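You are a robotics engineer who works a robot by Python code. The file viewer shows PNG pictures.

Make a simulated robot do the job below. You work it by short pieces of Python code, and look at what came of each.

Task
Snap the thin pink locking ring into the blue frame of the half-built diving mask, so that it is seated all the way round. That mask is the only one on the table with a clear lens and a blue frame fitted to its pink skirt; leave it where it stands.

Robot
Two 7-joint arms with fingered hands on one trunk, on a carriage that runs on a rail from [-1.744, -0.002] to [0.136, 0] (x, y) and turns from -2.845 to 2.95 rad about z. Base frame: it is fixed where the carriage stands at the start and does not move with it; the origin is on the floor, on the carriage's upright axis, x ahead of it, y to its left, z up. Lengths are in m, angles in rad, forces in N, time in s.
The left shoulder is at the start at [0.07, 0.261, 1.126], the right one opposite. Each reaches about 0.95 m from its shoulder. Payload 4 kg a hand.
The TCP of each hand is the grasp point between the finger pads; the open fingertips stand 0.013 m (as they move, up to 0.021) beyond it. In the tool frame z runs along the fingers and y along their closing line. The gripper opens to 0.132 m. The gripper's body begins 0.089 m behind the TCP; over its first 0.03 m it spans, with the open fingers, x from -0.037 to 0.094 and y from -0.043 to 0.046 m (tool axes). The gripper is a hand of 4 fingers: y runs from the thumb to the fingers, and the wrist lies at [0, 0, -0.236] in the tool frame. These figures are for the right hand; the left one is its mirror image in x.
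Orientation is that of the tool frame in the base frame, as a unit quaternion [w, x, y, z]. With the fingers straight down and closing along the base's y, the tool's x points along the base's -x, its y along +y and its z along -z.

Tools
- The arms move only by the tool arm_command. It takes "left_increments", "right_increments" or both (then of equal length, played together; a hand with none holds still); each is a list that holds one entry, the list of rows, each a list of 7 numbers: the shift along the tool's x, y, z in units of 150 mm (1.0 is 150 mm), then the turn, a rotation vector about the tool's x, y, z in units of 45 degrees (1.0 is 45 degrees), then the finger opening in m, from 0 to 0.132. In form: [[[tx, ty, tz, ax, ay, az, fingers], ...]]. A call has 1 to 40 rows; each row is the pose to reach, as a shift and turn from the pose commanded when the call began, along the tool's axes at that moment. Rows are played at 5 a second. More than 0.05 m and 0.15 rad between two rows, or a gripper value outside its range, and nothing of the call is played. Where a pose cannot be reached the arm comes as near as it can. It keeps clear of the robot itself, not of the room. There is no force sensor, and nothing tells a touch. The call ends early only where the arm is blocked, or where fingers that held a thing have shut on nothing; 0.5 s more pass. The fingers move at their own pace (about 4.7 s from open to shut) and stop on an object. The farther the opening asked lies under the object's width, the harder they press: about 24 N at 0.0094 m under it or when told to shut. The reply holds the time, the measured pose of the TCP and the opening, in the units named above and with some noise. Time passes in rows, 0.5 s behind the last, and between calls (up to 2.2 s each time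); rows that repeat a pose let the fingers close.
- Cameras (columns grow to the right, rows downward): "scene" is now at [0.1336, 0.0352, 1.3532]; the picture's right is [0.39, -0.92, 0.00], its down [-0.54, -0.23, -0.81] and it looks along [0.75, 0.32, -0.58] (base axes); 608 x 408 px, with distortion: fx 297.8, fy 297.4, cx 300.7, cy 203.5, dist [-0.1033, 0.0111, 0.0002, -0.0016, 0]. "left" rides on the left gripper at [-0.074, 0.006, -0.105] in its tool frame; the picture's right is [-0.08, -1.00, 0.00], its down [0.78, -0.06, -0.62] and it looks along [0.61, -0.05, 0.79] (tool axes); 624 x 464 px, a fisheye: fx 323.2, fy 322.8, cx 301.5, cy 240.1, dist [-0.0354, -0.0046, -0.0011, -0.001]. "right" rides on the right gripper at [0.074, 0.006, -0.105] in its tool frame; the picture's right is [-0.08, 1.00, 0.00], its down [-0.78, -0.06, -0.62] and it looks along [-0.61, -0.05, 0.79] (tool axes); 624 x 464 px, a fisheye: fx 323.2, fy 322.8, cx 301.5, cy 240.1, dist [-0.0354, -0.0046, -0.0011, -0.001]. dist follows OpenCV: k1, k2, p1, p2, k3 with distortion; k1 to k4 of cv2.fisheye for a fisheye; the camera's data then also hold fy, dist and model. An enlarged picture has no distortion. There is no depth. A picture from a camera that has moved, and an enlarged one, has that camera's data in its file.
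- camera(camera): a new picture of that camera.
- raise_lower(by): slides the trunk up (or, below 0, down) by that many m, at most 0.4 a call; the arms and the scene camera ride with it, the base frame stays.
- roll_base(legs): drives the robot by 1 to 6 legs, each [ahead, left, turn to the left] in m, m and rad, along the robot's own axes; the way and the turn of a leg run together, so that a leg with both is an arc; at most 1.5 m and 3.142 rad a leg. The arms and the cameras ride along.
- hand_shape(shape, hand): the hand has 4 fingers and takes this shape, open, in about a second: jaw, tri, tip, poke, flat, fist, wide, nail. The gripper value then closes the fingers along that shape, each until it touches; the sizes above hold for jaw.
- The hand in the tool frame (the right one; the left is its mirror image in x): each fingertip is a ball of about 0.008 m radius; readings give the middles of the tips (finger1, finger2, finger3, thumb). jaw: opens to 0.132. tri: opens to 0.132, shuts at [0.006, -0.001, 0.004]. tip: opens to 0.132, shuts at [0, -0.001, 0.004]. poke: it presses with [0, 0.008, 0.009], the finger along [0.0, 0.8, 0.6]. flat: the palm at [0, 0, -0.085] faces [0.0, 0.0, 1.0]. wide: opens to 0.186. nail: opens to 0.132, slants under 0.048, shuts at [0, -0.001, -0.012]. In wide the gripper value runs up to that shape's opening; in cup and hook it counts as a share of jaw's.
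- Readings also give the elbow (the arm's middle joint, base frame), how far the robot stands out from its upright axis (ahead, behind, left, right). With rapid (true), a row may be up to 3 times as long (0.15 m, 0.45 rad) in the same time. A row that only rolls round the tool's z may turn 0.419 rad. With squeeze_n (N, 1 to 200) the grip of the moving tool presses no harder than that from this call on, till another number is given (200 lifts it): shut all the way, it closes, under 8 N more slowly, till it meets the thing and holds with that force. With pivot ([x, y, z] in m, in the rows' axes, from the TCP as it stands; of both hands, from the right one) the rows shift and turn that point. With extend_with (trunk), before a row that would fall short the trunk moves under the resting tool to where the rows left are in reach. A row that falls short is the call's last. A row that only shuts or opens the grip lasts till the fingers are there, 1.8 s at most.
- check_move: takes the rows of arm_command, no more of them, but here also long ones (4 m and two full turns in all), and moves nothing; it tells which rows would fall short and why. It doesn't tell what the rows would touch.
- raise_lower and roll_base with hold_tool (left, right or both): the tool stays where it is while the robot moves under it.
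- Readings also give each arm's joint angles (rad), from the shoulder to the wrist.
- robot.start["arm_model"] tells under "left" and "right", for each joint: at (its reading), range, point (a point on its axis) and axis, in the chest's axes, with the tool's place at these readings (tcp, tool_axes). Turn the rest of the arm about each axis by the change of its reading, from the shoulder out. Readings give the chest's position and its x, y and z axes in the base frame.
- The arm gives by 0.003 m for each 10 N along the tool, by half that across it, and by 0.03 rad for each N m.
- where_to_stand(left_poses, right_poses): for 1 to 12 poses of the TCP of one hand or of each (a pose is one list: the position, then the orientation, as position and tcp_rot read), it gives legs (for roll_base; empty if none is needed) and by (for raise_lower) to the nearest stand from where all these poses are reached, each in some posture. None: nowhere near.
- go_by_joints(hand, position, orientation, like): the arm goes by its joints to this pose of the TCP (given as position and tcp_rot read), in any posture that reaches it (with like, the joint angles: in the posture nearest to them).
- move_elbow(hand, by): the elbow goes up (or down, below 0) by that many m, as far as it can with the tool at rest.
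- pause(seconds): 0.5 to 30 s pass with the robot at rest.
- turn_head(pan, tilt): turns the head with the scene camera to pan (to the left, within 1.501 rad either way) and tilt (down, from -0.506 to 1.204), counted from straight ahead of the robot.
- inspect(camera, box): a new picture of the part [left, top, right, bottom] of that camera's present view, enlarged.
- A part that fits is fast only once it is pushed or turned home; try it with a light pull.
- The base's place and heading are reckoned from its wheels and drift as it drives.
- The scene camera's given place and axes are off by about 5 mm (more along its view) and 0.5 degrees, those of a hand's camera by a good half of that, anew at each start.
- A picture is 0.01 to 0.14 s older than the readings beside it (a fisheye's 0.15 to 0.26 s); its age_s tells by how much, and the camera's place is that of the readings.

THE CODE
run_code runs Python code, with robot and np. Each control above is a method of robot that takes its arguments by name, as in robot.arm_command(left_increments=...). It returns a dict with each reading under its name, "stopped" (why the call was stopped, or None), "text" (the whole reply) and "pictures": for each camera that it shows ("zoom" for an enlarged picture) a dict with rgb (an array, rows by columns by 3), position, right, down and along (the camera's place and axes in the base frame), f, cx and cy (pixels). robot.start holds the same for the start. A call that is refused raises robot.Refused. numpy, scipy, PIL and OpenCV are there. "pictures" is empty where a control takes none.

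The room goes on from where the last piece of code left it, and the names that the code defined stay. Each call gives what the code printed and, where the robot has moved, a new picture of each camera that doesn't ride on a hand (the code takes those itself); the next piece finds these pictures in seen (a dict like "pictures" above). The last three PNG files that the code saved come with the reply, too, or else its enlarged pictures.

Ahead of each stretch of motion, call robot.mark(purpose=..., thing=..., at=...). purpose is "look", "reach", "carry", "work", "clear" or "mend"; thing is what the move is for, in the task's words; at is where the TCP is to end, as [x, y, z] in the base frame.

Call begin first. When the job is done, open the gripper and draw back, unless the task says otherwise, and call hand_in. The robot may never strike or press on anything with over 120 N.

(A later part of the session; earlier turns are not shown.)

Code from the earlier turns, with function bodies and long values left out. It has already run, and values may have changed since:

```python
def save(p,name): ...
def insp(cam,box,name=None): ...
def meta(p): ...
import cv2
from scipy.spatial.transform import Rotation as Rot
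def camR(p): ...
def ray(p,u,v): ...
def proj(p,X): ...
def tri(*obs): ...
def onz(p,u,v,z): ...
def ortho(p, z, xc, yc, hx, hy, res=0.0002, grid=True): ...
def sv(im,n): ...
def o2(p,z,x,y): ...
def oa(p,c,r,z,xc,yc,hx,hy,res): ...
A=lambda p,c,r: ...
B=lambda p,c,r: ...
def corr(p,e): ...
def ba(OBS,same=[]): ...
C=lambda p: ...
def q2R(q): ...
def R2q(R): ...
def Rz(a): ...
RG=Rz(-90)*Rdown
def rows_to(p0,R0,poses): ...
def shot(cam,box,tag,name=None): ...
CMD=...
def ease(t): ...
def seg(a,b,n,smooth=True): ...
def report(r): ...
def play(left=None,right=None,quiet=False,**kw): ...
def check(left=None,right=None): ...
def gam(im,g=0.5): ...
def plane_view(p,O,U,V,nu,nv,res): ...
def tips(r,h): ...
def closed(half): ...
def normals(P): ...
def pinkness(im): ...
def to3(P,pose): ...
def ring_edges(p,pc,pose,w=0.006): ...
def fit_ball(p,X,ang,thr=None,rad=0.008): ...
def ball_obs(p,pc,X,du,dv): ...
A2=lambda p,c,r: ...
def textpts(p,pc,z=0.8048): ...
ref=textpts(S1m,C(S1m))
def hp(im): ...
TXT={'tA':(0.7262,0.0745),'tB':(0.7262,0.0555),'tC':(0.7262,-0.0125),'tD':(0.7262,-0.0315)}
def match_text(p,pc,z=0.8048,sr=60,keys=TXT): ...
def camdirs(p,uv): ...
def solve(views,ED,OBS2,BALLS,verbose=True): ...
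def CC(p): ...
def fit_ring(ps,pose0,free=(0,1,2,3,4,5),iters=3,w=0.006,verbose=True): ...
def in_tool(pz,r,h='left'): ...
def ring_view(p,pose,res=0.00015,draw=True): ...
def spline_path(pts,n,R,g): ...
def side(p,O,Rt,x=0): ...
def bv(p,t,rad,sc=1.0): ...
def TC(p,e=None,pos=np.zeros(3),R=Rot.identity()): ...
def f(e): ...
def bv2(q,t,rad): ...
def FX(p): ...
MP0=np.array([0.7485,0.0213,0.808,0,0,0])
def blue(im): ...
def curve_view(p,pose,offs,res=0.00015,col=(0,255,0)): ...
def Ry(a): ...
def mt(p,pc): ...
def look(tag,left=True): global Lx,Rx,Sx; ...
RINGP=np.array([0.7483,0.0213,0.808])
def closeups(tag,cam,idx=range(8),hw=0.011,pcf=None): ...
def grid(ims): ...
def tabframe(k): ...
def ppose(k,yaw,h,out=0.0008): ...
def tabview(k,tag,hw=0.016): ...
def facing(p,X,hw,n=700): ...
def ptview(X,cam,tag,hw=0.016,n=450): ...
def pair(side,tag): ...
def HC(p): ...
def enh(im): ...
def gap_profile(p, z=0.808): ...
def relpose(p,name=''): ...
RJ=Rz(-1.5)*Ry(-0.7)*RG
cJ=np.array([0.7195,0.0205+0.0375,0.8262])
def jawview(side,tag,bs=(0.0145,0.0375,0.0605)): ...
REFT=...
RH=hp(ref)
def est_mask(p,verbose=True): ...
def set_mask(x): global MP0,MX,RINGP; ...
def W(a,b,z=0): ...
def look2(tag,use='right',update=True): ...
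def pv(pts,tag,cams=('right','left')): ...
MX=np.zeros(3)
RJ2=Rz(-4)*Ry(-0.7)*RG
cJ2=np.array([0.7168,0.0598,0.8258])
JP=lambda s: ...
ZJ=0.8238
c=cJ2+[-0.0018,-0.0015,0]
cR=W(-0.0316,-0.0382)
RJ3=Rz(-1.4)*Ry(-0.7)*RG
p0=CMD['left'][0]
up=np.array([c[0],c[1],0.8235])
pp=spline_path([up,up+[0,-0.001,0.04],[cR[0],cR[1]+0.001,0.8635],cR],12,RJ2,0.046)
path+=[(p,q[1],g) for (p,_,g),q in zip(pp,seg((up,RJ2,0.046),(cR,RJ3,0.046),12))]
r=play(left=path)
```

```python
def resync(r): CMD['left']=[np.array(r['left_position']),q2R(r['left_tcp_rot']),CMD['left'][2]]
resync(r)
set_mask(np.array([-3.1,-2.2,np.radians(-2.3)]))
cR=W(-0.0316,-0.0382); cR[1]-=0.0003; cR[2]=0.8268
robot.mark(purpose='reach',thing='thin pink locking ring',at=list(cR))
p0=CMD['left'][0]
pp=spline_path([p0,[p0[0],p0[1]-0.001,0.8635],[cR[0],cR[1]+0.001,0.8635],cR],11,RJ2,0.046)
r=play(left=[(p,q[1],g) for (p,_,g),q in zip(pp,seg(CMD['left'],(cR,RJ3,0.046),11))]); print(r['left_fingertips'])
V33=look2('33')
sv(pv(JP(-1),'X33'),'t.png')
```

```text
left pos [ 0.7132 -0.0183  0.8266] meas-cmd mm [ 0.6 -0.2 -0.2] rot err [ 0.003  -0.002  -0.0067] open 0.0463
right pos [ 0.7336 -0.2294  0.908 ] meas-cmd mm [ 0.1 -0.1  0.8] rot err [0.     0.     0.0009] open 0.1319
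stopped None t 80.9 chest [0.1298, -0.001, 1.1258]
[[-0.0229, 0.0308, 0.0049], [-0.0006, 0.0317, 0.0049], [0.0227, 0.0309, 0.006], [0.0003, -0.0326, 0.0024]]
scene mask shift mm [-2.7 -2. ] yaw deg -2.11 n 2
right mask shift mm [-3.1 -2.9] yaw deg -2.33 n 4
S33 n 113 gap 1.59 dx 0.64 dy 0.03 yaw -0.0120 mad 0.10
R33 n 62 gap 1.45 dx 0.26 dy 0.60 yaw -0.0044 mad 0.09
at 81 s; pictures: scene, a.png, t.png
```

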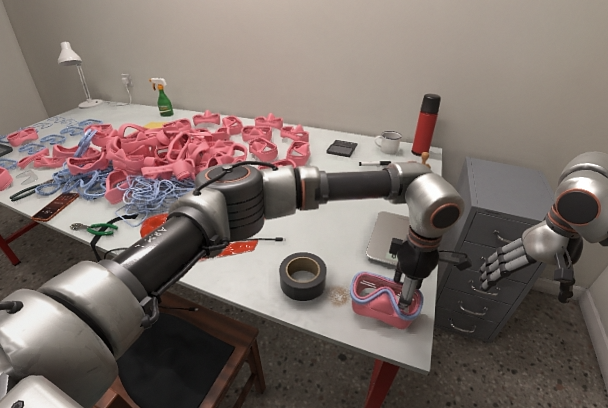

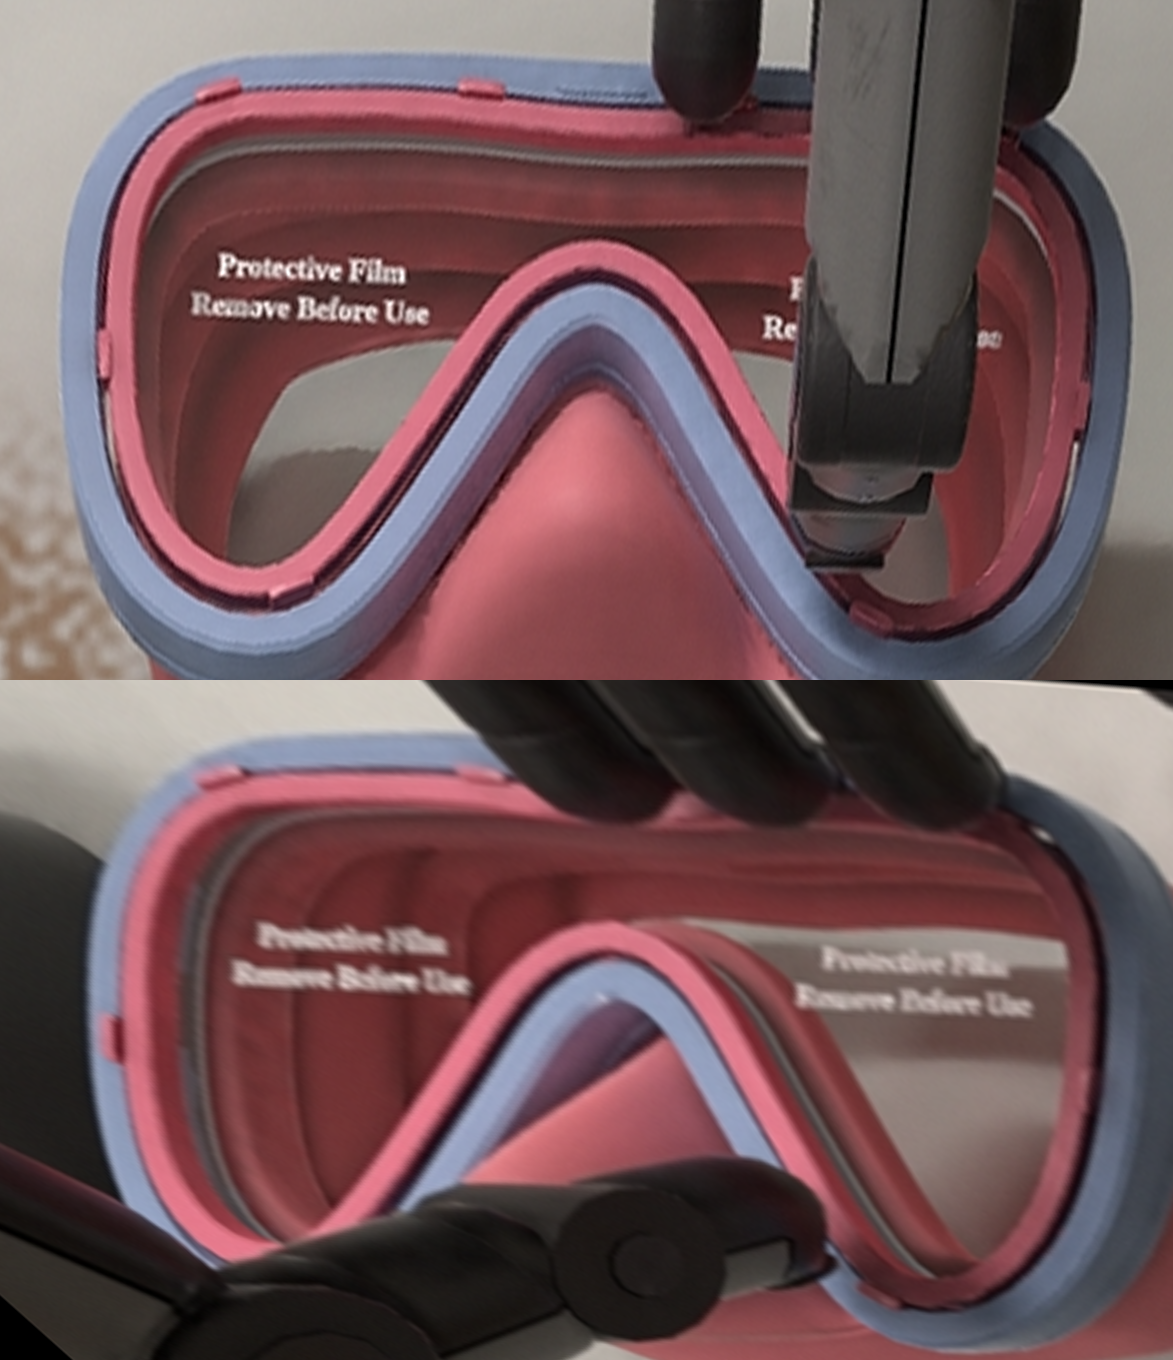

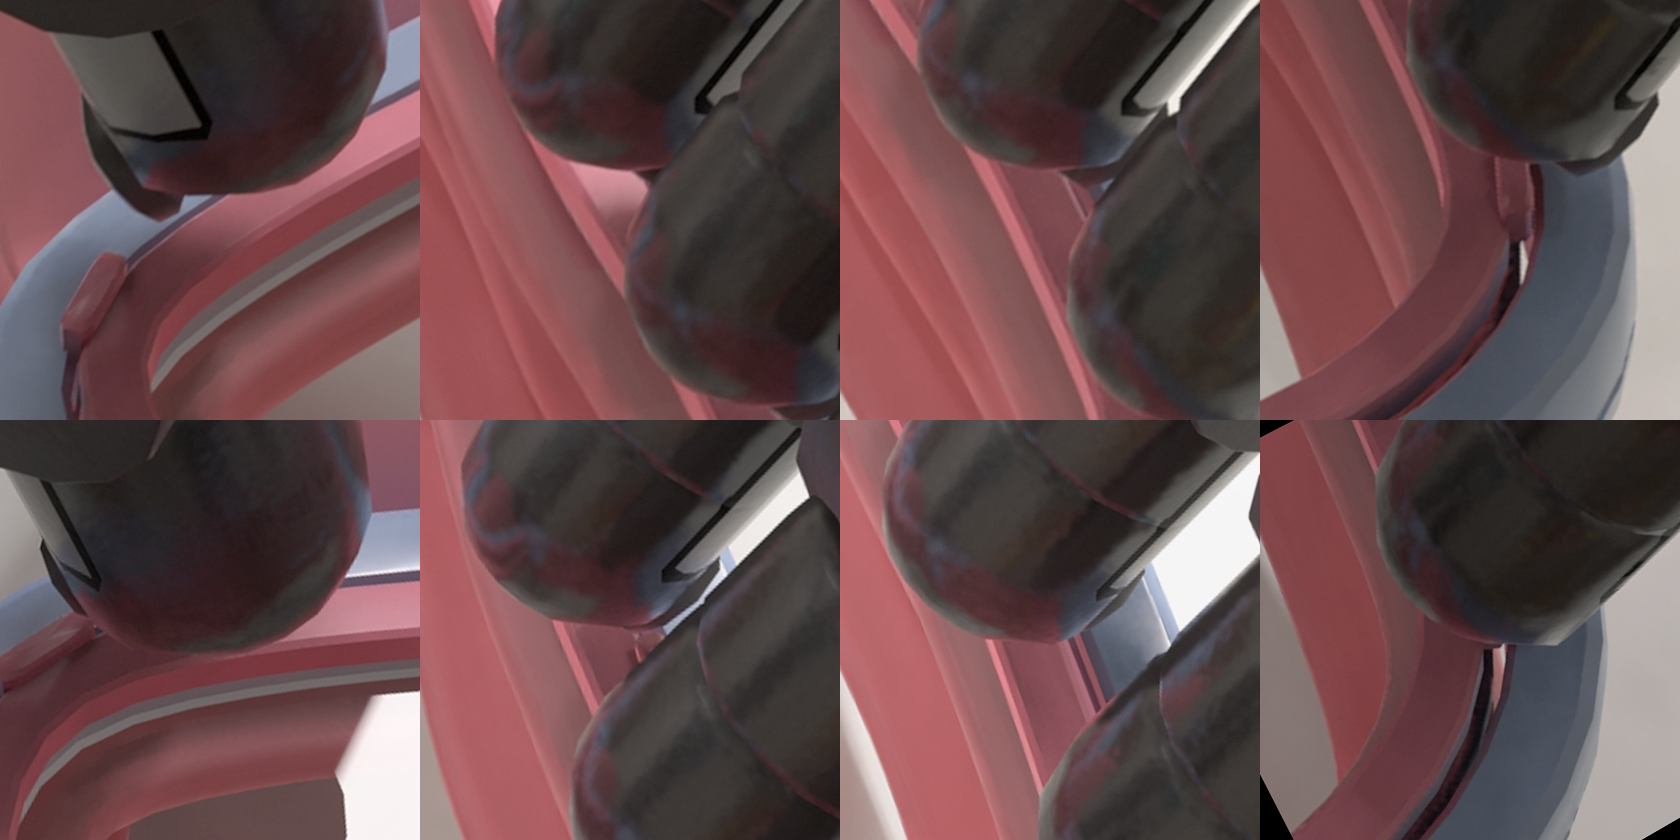

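```python
print(CMD['left'][0], CMD['left'][2], cR, ZJ)
im=pv(JP(-1),'pre'); sv(im,'t.png')
```

```text
[ 0.71259242 -0.01810106  0.8268    ] 0.046 [ 0.71259242 -0.01810106  0.8268    ] 0.8238
at 81 s; pictures: t.png
```

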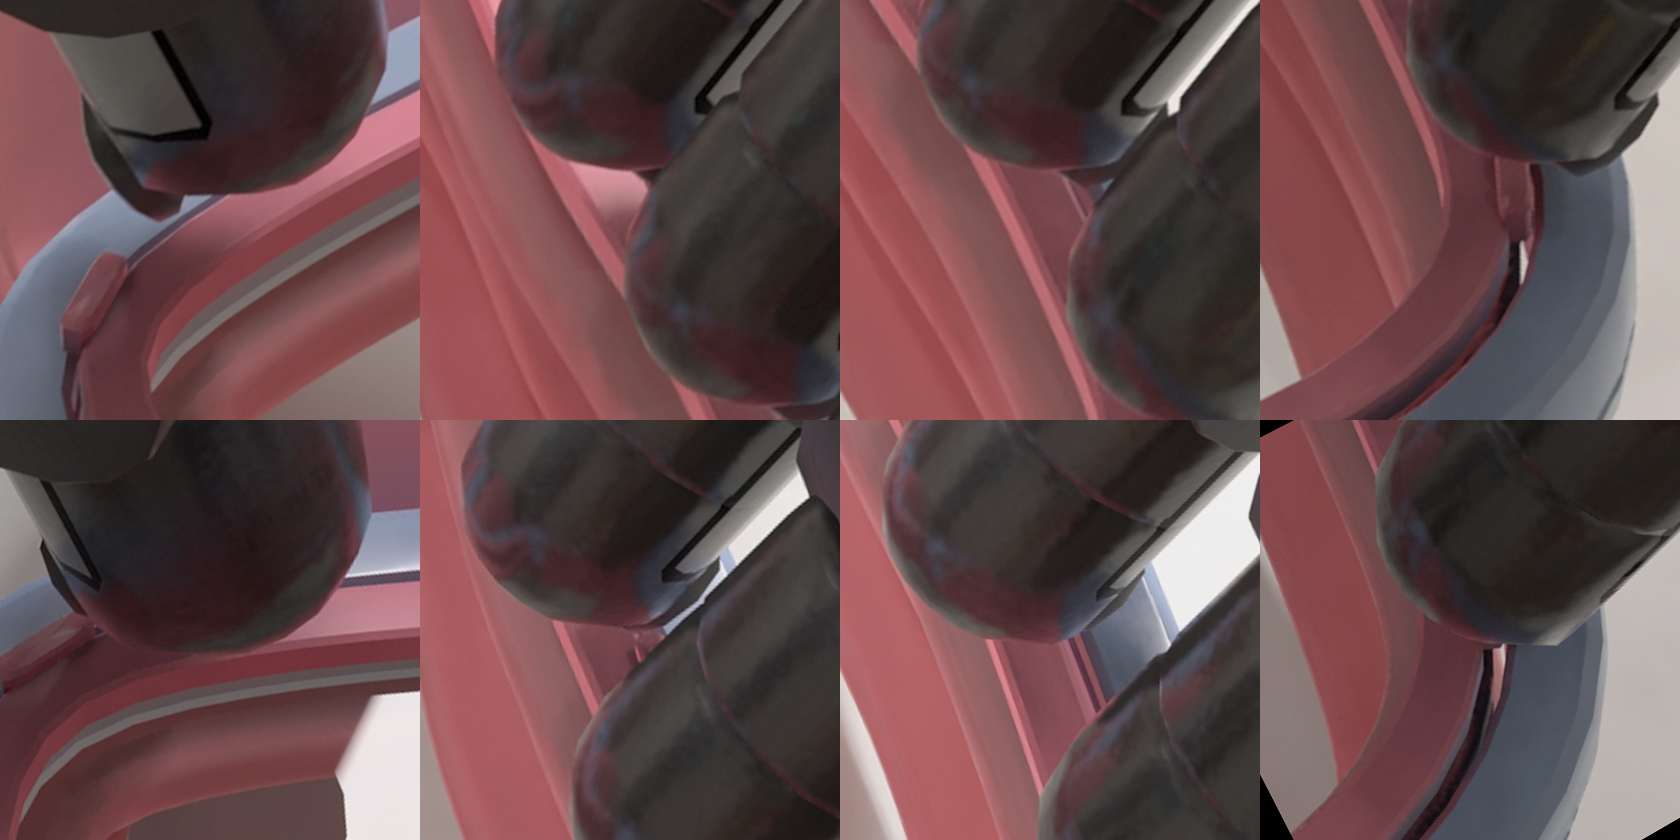

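```python
c0=cR+np.array([-0.001,0,0])
robot.mark(purpose='work',thing='thin pink locking ring',at=[float(c0[0]+0.001),float(c0[1]+0.0012),float(ZJ)])
P=lambda dx,dy,z:(np.array([c0[0]+dx,c0[1]+dy,z]),RJ3,0.046)
r=play(left=[P(0,0,ZJ+.0015),P(0,0,ZJ-.001),P(.0002,.0003,ZJ-.004)])
im=pv(JP(-1),'r1'); sv(im,'t.png')
```

```text
left pos [ 0.7121 -0.0173  0.8232] meas-cmd mm [0.3 0.5 3.4] rot err [ 0.0001 -0.0048 -0.0067] open 0.0457
right pos [ 0.7331 -0.2294  0.9082] meas-cmd mm [-0.4 -0.1  1. ] rot err [0.     0.     0.0009] open 0.1319
stopped None t 81.9 chest [0.1292, -0.0009, 1.1259]
at 82 s; pictures: scene, t.png
```

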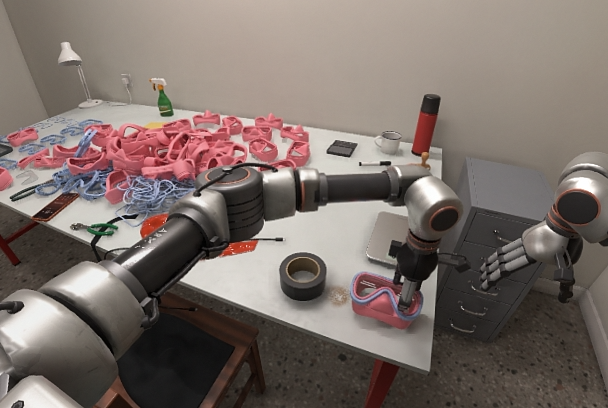

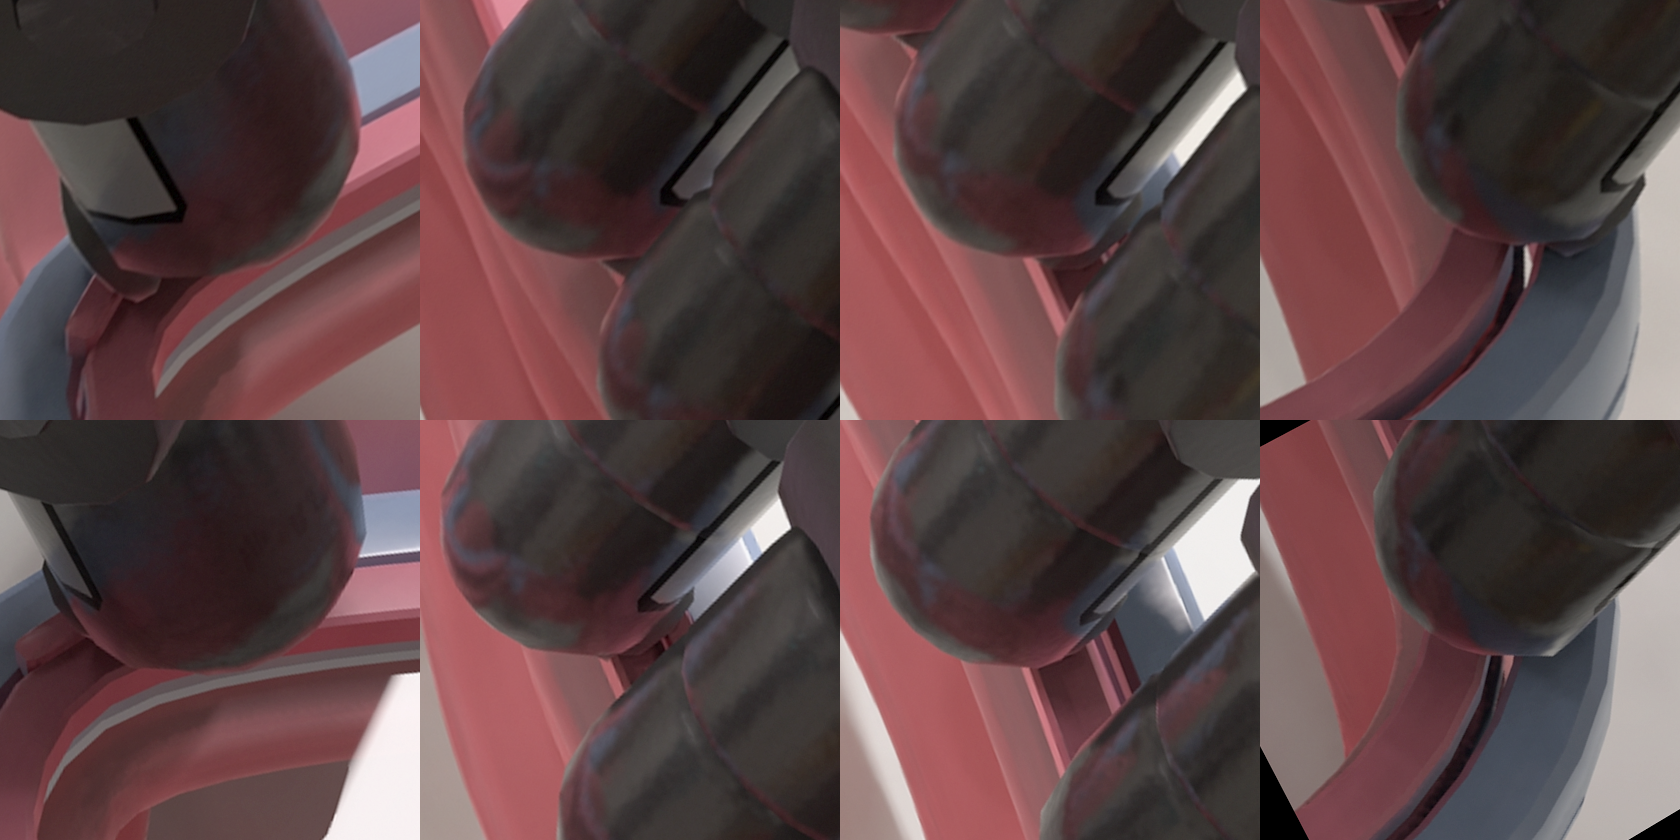

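```python
r=play(left=[P(.0005,.0006,ZJ-.008),P(.0008,.0009,ZJ-.012),P(.001,.0012,ZJ-.016)])
im=pv(JP(-1),'r2'); sv(im,'t.png')
S,R_=look2('r2',update=False)
```

```text
left pos [ 0.7115 -0.0176  0.8214] meas-cmd mm [-1.1 -0.7 13.6] rot err [-0.0069 -0.0004 -0.0025] open 0.0478
right pos [ 0.7321 -0.2285  0.9082] meas-cmd mm [-1.4  0.8  1. ] rot err [-0.     -0.004   0.0009] open 0.1319
stopped None t 83.0 chest [0.1286, 0.0001, 1.1266]
scene mask shift mm [-3.2 -2.7] yaw deg -2.41 n 2
right mask shift mm [-2.4 -5. ] yaw deg -2.44 n 4
Sr2 n 109 gap 1.60 dx 0.58 dy 0.02 yaw -0.0129 mad 0.09
Rr2 n 63 gap 1.51 dx 0.23 dy 0.54 yaw -0.0037 mad 0.11
at 83 s; pictures: scene, t.png, a.png
```

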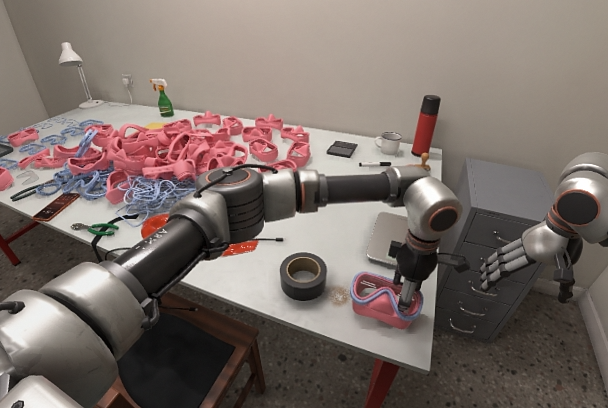

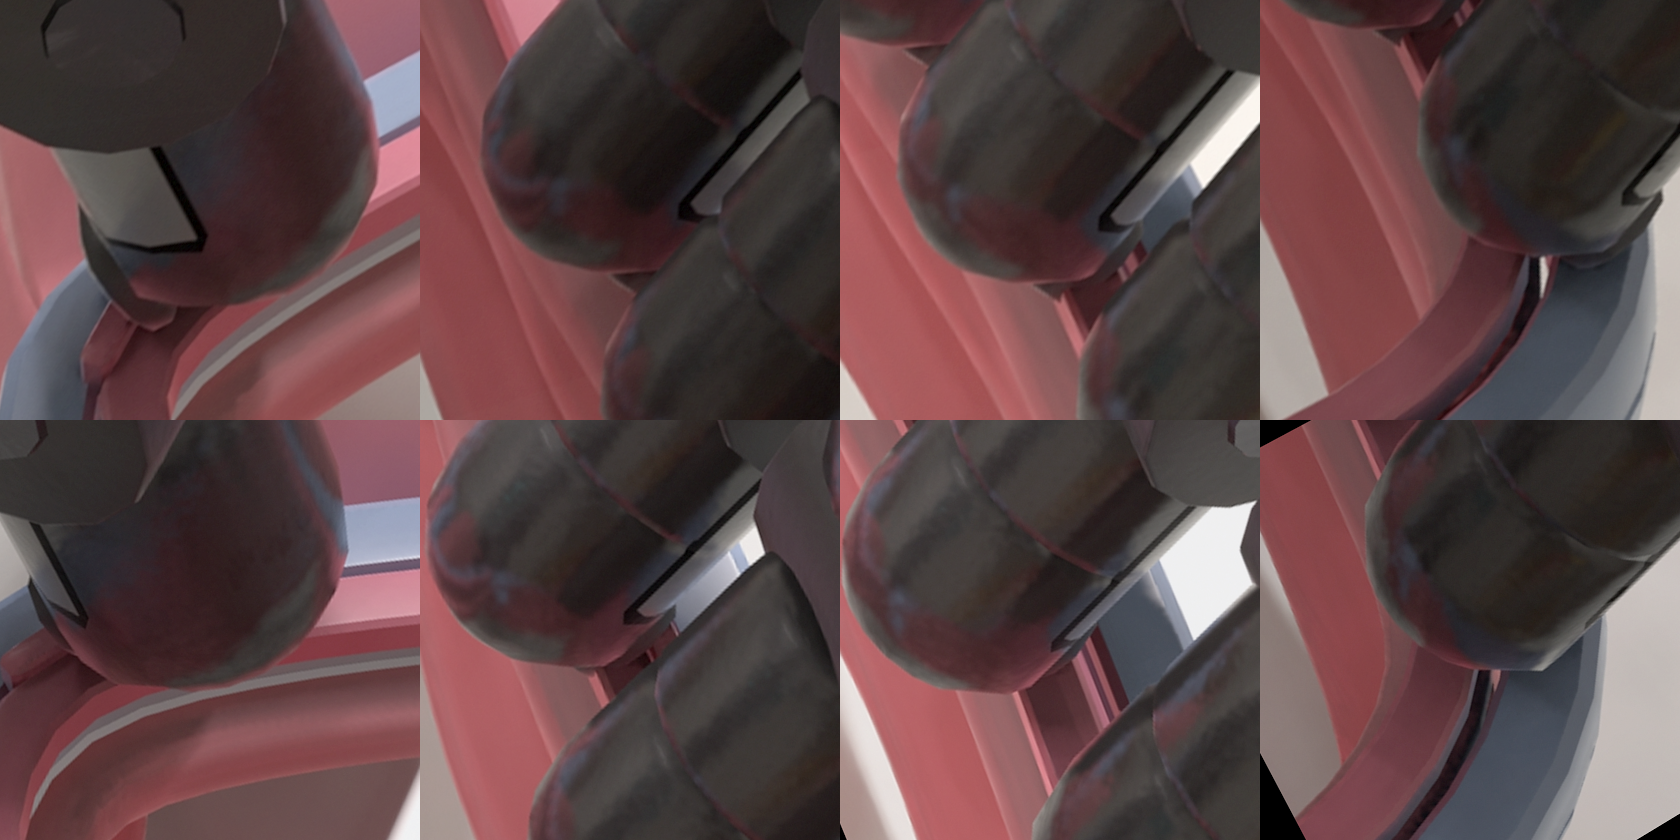

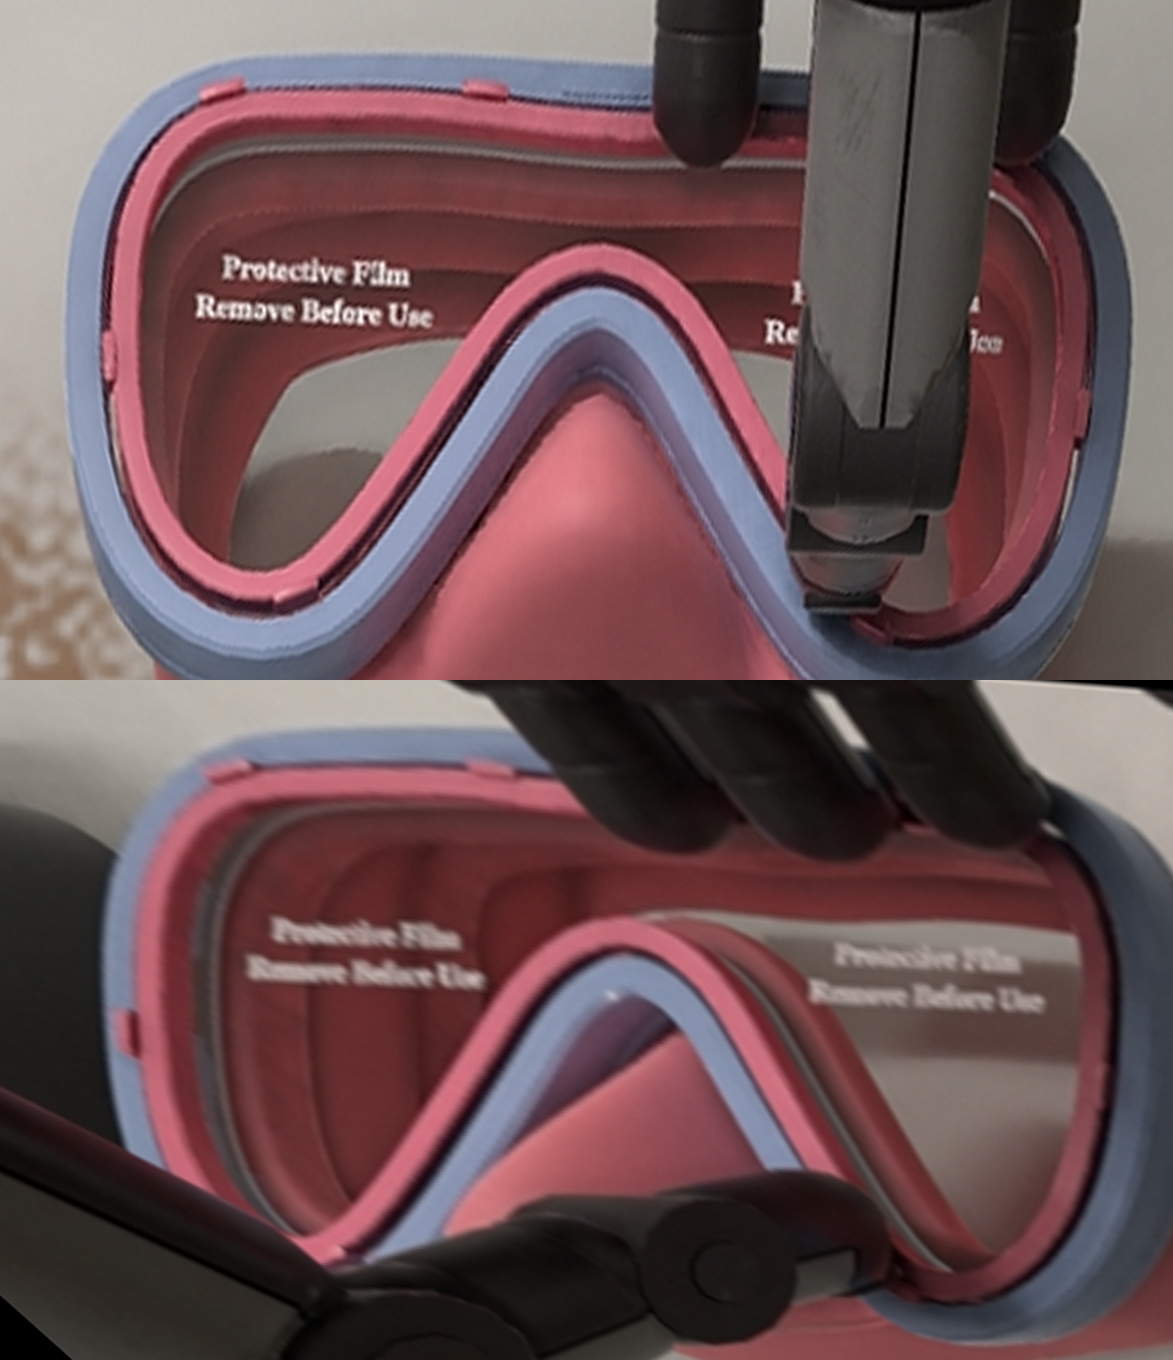

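```python
print(MX, RINGP, MP0)
aE=-0.031
eL=W(aE,0.0713); eR=W(aE,-0.0713)
yawm=np.degrees(MP0[5])
RE=Rz(yawm)*Rot.from_euler('x',0.4,degrees=True)*Rz(90)*RG
print(eL,eR,RE.apply([0,1,0]))
cE=(eL+eR)/2+RE.apply([0,0.001,0]); cE[2]=0.843
robot.mark(purpose='reach',thing='thin pink locking ring',at=[float(cE[0]),float(cE[1]),0.825])
p1=np.array([c0[0],c0[1],ZJ+0.004])
rows=[P(.0004,.0005,ZJ-.007),(p1,RJ3,0.046)]
from scipy.spatial.transform import Slerp
sl=Slerp([0,1],Rot.concatenate([RJ3,RE]))
n=12
for i in range(1,n+1):
    t=i/n
    p=p1+(cE-p1)*t; p[2]=p1[2]+(cE[2]-p1[2])*min(1,(t*3))**0.8
    rows.append((p,sl(t),0.046))
ck=robot.check_move(left_increments=[rows_to(CMD['left'][0],CMD['left'][1],rows)])
print(ck['text'])
```

```text
[-3.1331488  -2.89712106 -0.04074401] [0.74566685 0.01840288 0.808     ] [ 0.74536685  0.01840288  0.808       0.          0.         -0.04074401]
[0.71759682 0.09090642 0.808     ] [ 0.71178833 -0.05157523  0.808     ] [0.04073175 0.99914573 0.00698126]
every row is in reach
left fingertips at the last pose, as now bent (base frame): [[0.739, 0.052, 0.838], [0.716, 0.05, 0.838], [0.693, 0.052, 0.839], [0.714, -0.012, 0.839]]
at 83 s; pictures: scene
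```

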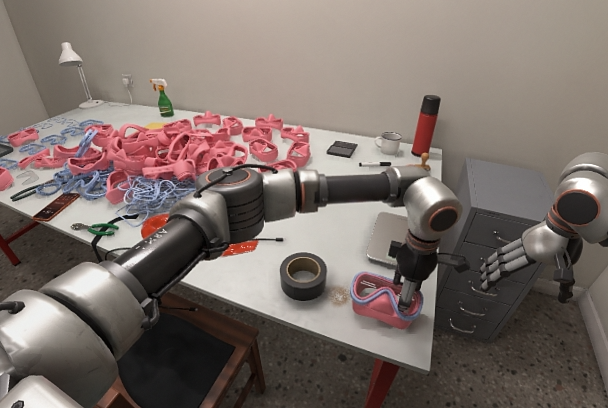

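```python
rows2=[(p,R,(0.046 if i<4 else min(0.12,0.046+(i-3)*0.0075))) for i,(p,R,g) in enumerate(rows)]
r=play(left=rows2)
print(r['text'][:600])
```

```text
left pos [0.7152 0.0204 0.8434] meas-cmd mm [ 0.5 -0.3  0.4] rot err [-0.0029  0.0042  0.0068] open 0.1112
right pos [ 0.7355 -0.229   0.9067] meas-cmd mm [ 2.   0.3 -0.5] rot err [0.     0.     0.0009] open 0.1319
stopped None t 86.3 chest [0.1307, 0.0001, 1.1254]
time_s: 86.3
left_position: [0.7152, 0.0204, 0.8434]
left_tcp_rot: [-0.002, 0.017, 1.0, 0.002]
left_opening: 0.1112
left_shape: jaw
left_fingertips: [[-0.0227, 0.0683, 0.0052], [-0.0005, 0.0668, 0.0049], [0.0229, 0.0676, 0.0048], [-0.0001, -0.0675, 0.0039]]
left_joint angles: [1.428, 0.246, -1.466, 1.258, -1.724, 1.599, -0.595]
left_elbow: [0.5697, 0.3196, 1.0771]
right_position: [0.7355, -0.229, 0.9067]
right_tcp_rot: [0.0, 0.003, 1.0, 0.0]
right_opening: 0.1319
right_shape: jaw
right_fingertips: [[0.0234, 0.0738, 0.0049], [-0.0002, 0.0736, 0.0048], [-0.0239, 0.0741, 0.0048], [0.0003, -0.0752
at 86 s; pictures: scene
```

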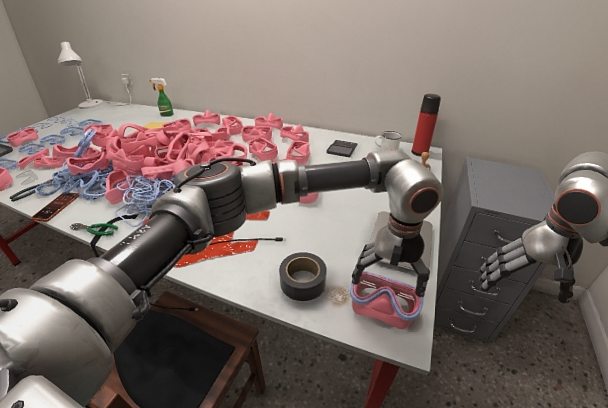

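```python
rh=robot.hand_shape(shape='tip',hand='left'); CMD['left'][2]=0.132
print(rh['left_position'],rh['left_fingertips'],rh['left_opening'])
S,R_=look2('e0')
pl=robot.camera(camera='left')['pictures']['left']; sv(pl['rgb'],'l.png')
```

```text
[0.7151, 0.0202, 0.8434] [[-0.0233, 0.0989, -0.0093], [0.0, 0.0745, 0.0053], [0.0226, 0.0988, -0.0083], [0.0008, -0.0763, 0.0037]] 0.1318
scene mask shift mm [-2.6 -2.2] yaw deg -2.23 n 4
Se0 n 116 gap 1.60 dx 0.65 dy 0.07 yaw -0.0102 mad 0.08
Re0 n 53 gap 1.47 dx -0.07 dy 0.95 yaw -0.0072 mad 0.07
at 87 s; pictures: scene, a.png, l.png
```

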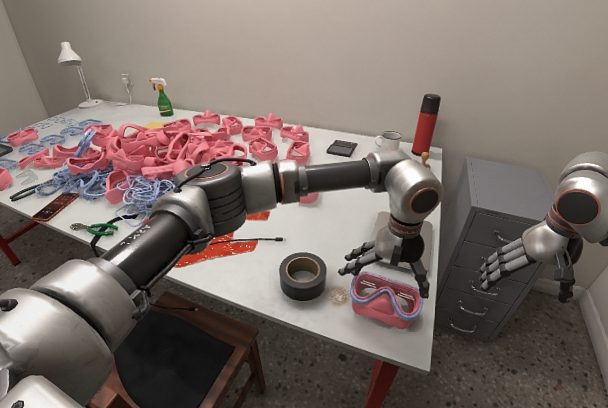

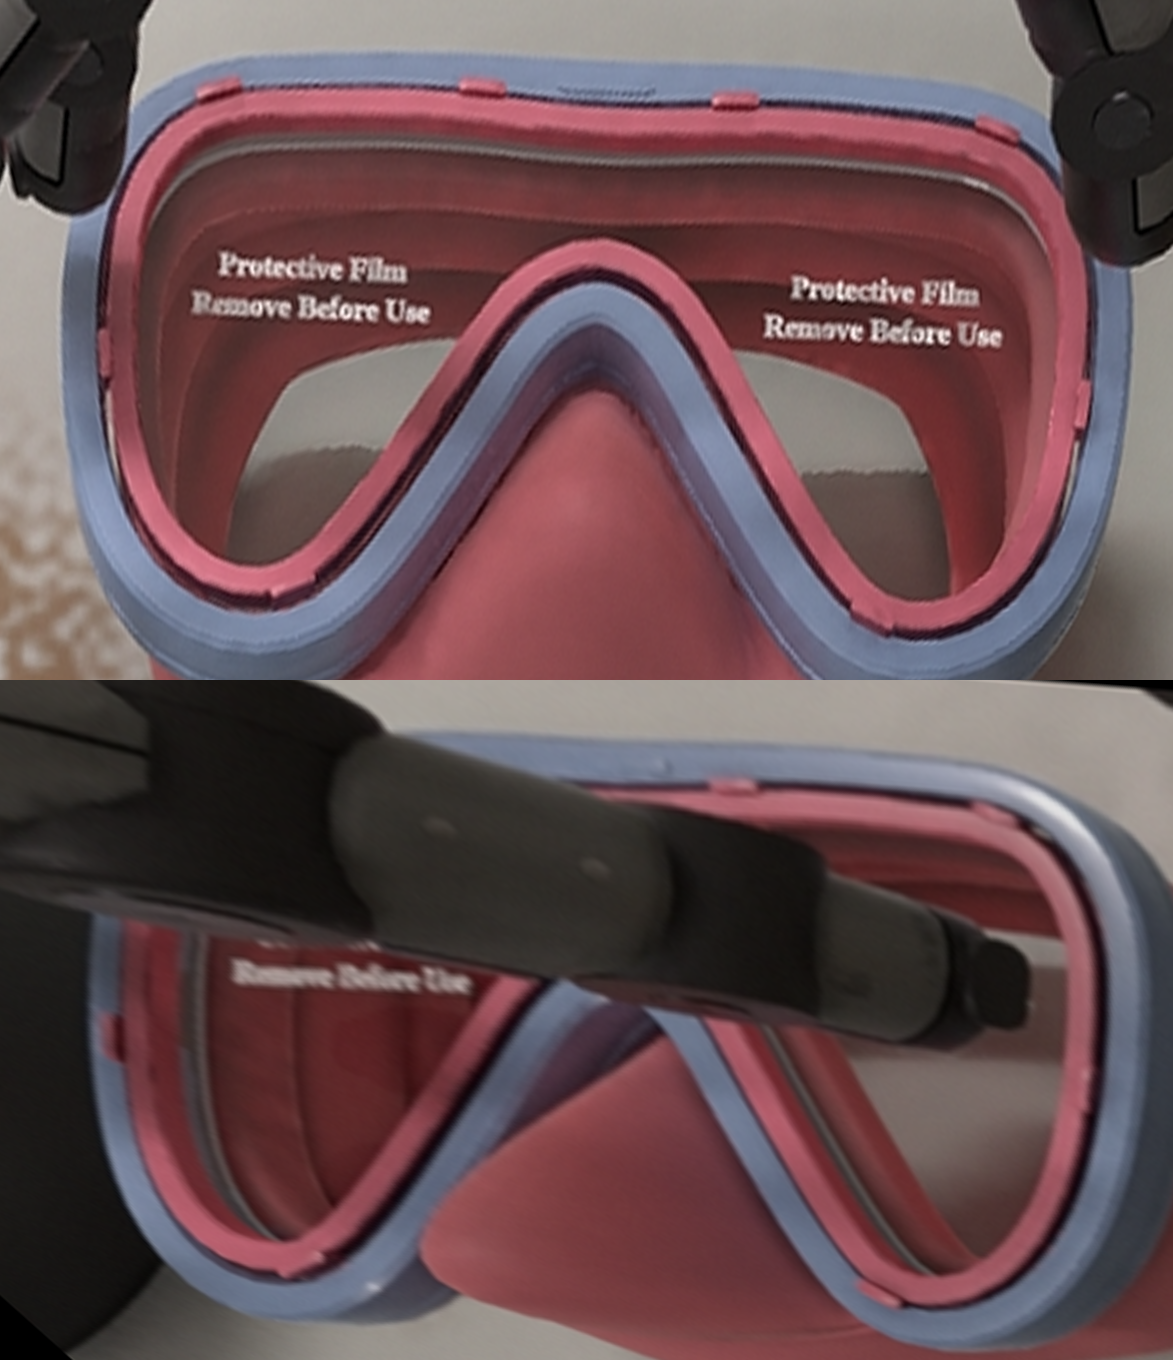

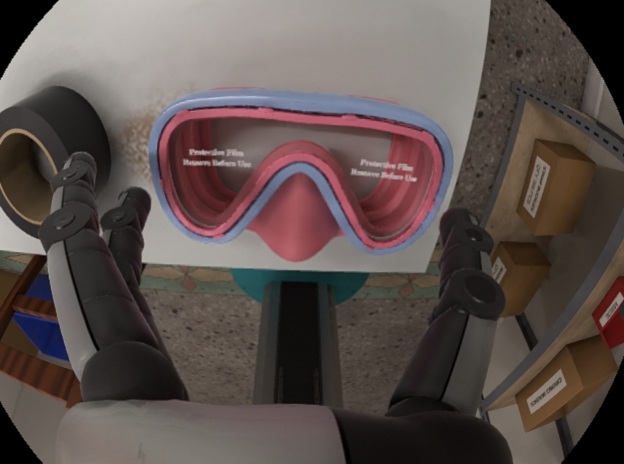

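```python
A=shot('left',[140,70,310,190],'Le0a','la.png'); B=shot('left',[295,75,465,195],'Le0b','lb.png'); C=shot('left',[140,70,465,275],'Le0c','lc.png')
```

```text
at 87 s; pictures: la.png, lb.png, lc.png
```

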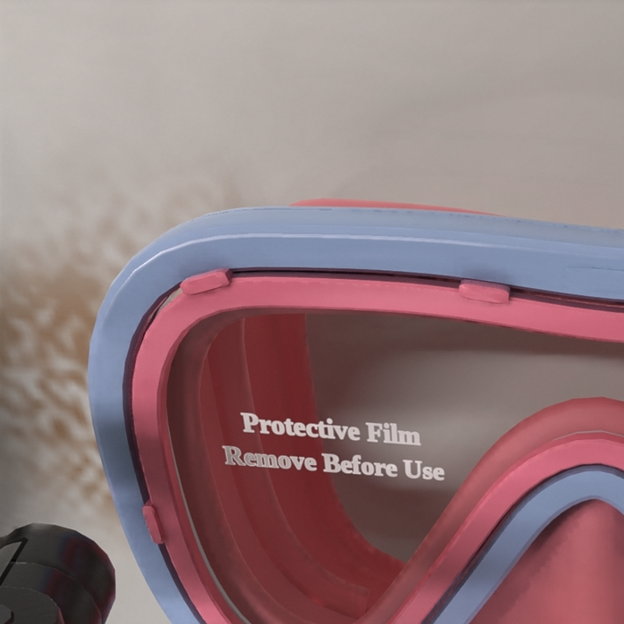

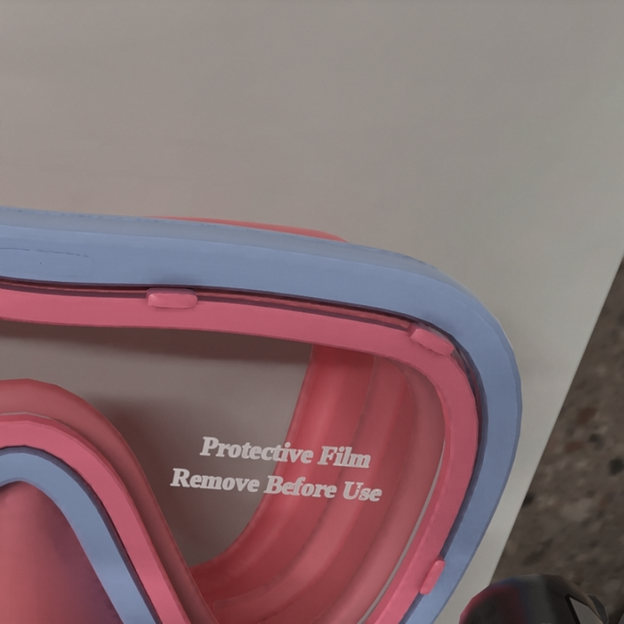

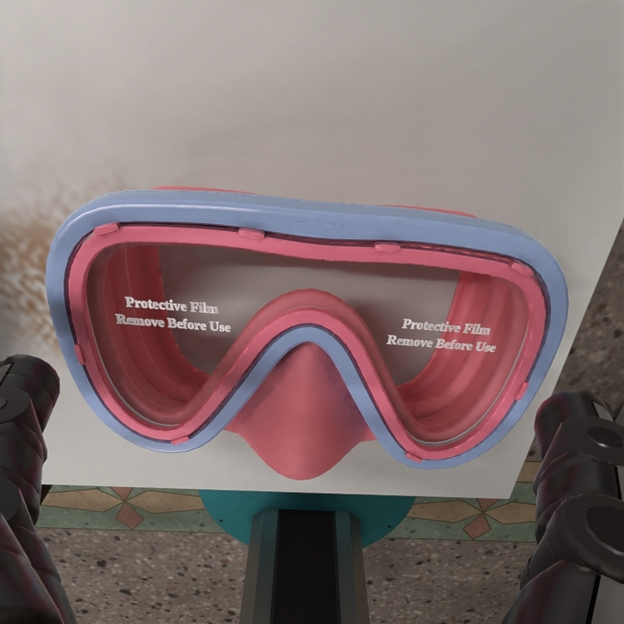

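```python
set_mask([-2.6,-2.4,-0.039])
eL=W(aE,0.0713); eR=W(aE,-0.0713)
cE=(eL+eR)/2+RE.apply([0,0.001,0])+np.array([-0.0003,0,0]); print(cE)
ZE=0.8212
PE=lambda dx,dy,z,g=0.124:(np.array([cE[0]+dx,cE[1]+dy,z]),RE,g)
robot.mark(purpose='reach',thing='thin pink locking ring',at=[float(cE[0]),float(cE[1]),ZE+0.003])
r=play(left=[PE(0,0,0.836),PE(0,0,0.829),PE(0,0,ZE+0.003)])
print(r['left_fingertips'])
EP=[(aE,0.0713),(aE,-0.0713)]
im=pv(EP,'e1',cams=('left','scene')); sv(im,'t.png')
im=pv(EP[1:],'e1',cams=('right',)); sv(im,'t2.png')
```

```text
[0.7149643  0.02110784 0.80800698]
left pos [0.7144 0.021  0.8231] meas-cmd mm [-0.6 -0.1 -1.1] rot err [-0.0029  0.0042  0.0008] open 0.1199
right pos [ 0.7354 -0.2289  0.9067] meas-cmd mm [ 1.9  0.4 -0.5] rot err [0.     0.     0.0009] open 0.1319
stopped None t 88.4 chest [0.1307, 0.0002, 1.1254]
[[-0.0231, 0.1003, -0.0099], [0.0002, 0.064, 0.0067], [0.023, 0.1005, -0.0114], [0.0008, -0.0679, 0.0048]]
at 88 s; pictures: scene, t.png, t2.png
```

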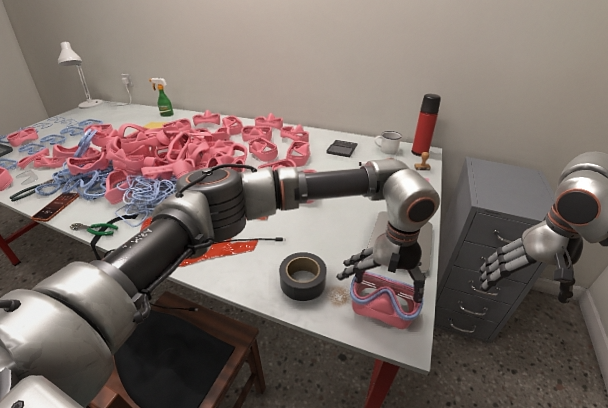

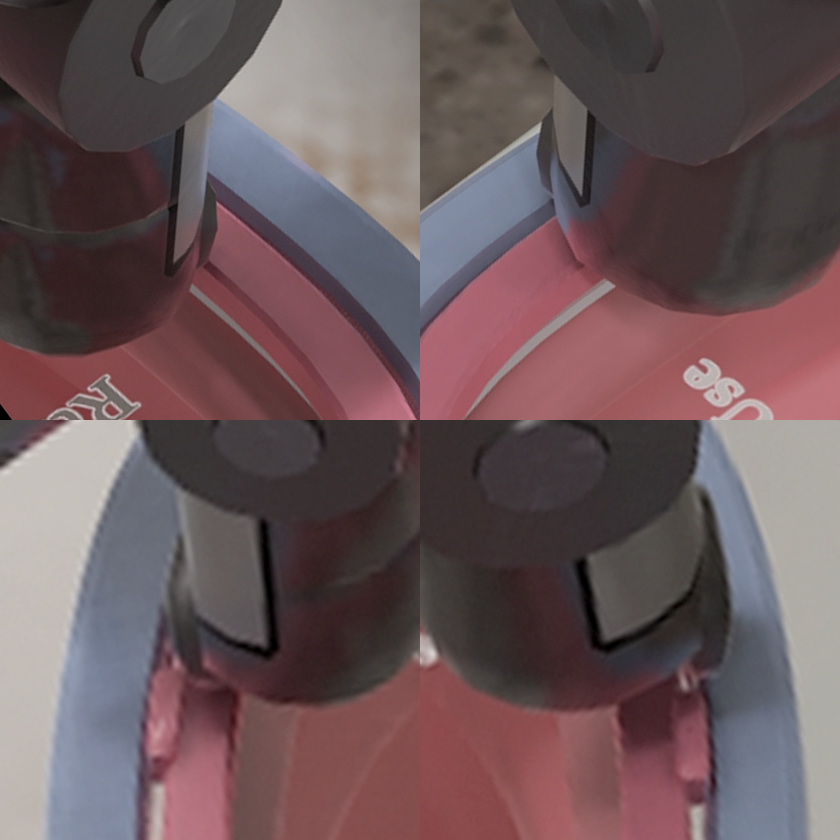

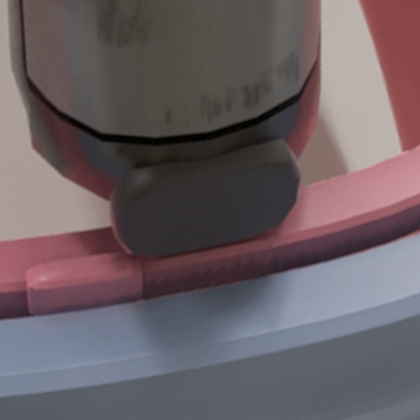

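```python
rc=robot.camera(camera='left'); print(rc['text'][:700])
im=pv(EP,'e1b',cams=('left','scene')); sv(im,'t.png')
```

```text
taken
at 88 s; pictures: t.png
```

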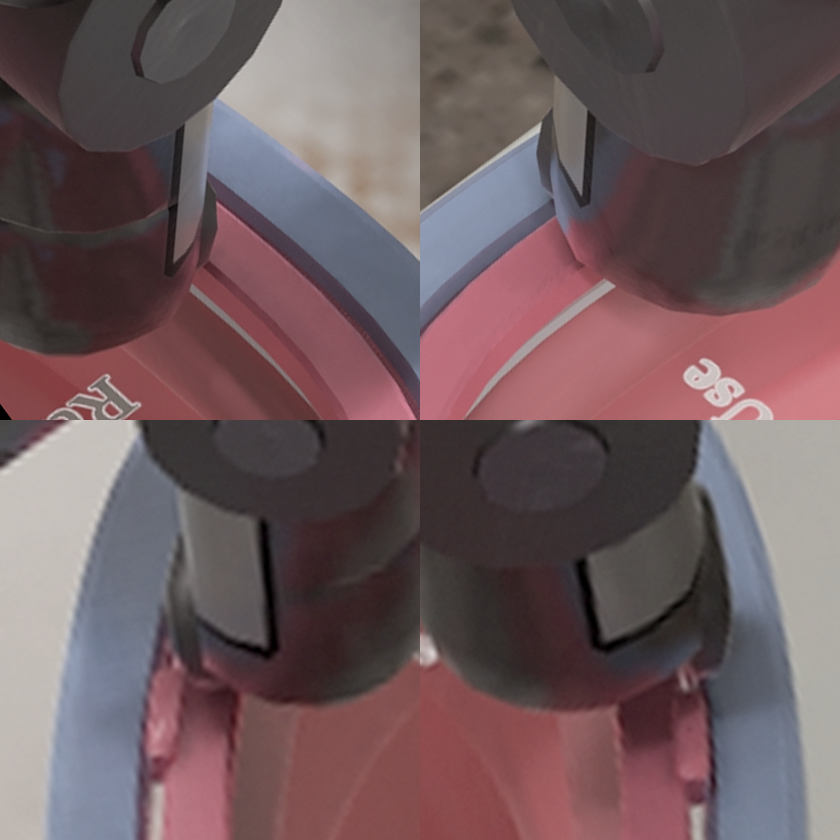

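```python
ZE=0.8222
robot.mark(purpose='work',thing='thin pink locking ring',at=[float(cE[0]),float(cE[1]+0.0014),ZE-0.002])
r=play(left=[PE(0.0003,0.0014,ZE+0.0018),PE(0.0005,0.0015,ZE-0.001),PE(0.0007,0.0017,ZE-0.005)])
print(r['left_fingertips'])
im=pv(EP,'e2',cams=('left','scene')); sv(im,'t.png')
im=pv(EP[1:],'e2',cams=('right',)); sv(im,'t2.png')
```

```text
left pos [0.7162 0.0244 0.8215] meas-cmd mm [0.5 1.6 4.3] rot err [-0.0069  0.0023  0.0008] open 0.1225
right pos [ 0.7352 -0.2288  0.9068] meas-cmd mm [ 1.7  0.5 -0.4] rot err [0.     0.     0.0009] open 0.1319
stopped None t 89.5 chest [0.1303, 0.0002, 1.1254]
[[-0.0231, 0.1021, -0.0113], [-0.0002, 0.0692, 0.0053], [0.0226, 0.1029, -0.0126], [-0.0006, -0.0723, 0.0037]]
at 89 s; pictures: scene, t.png, t2.png
```

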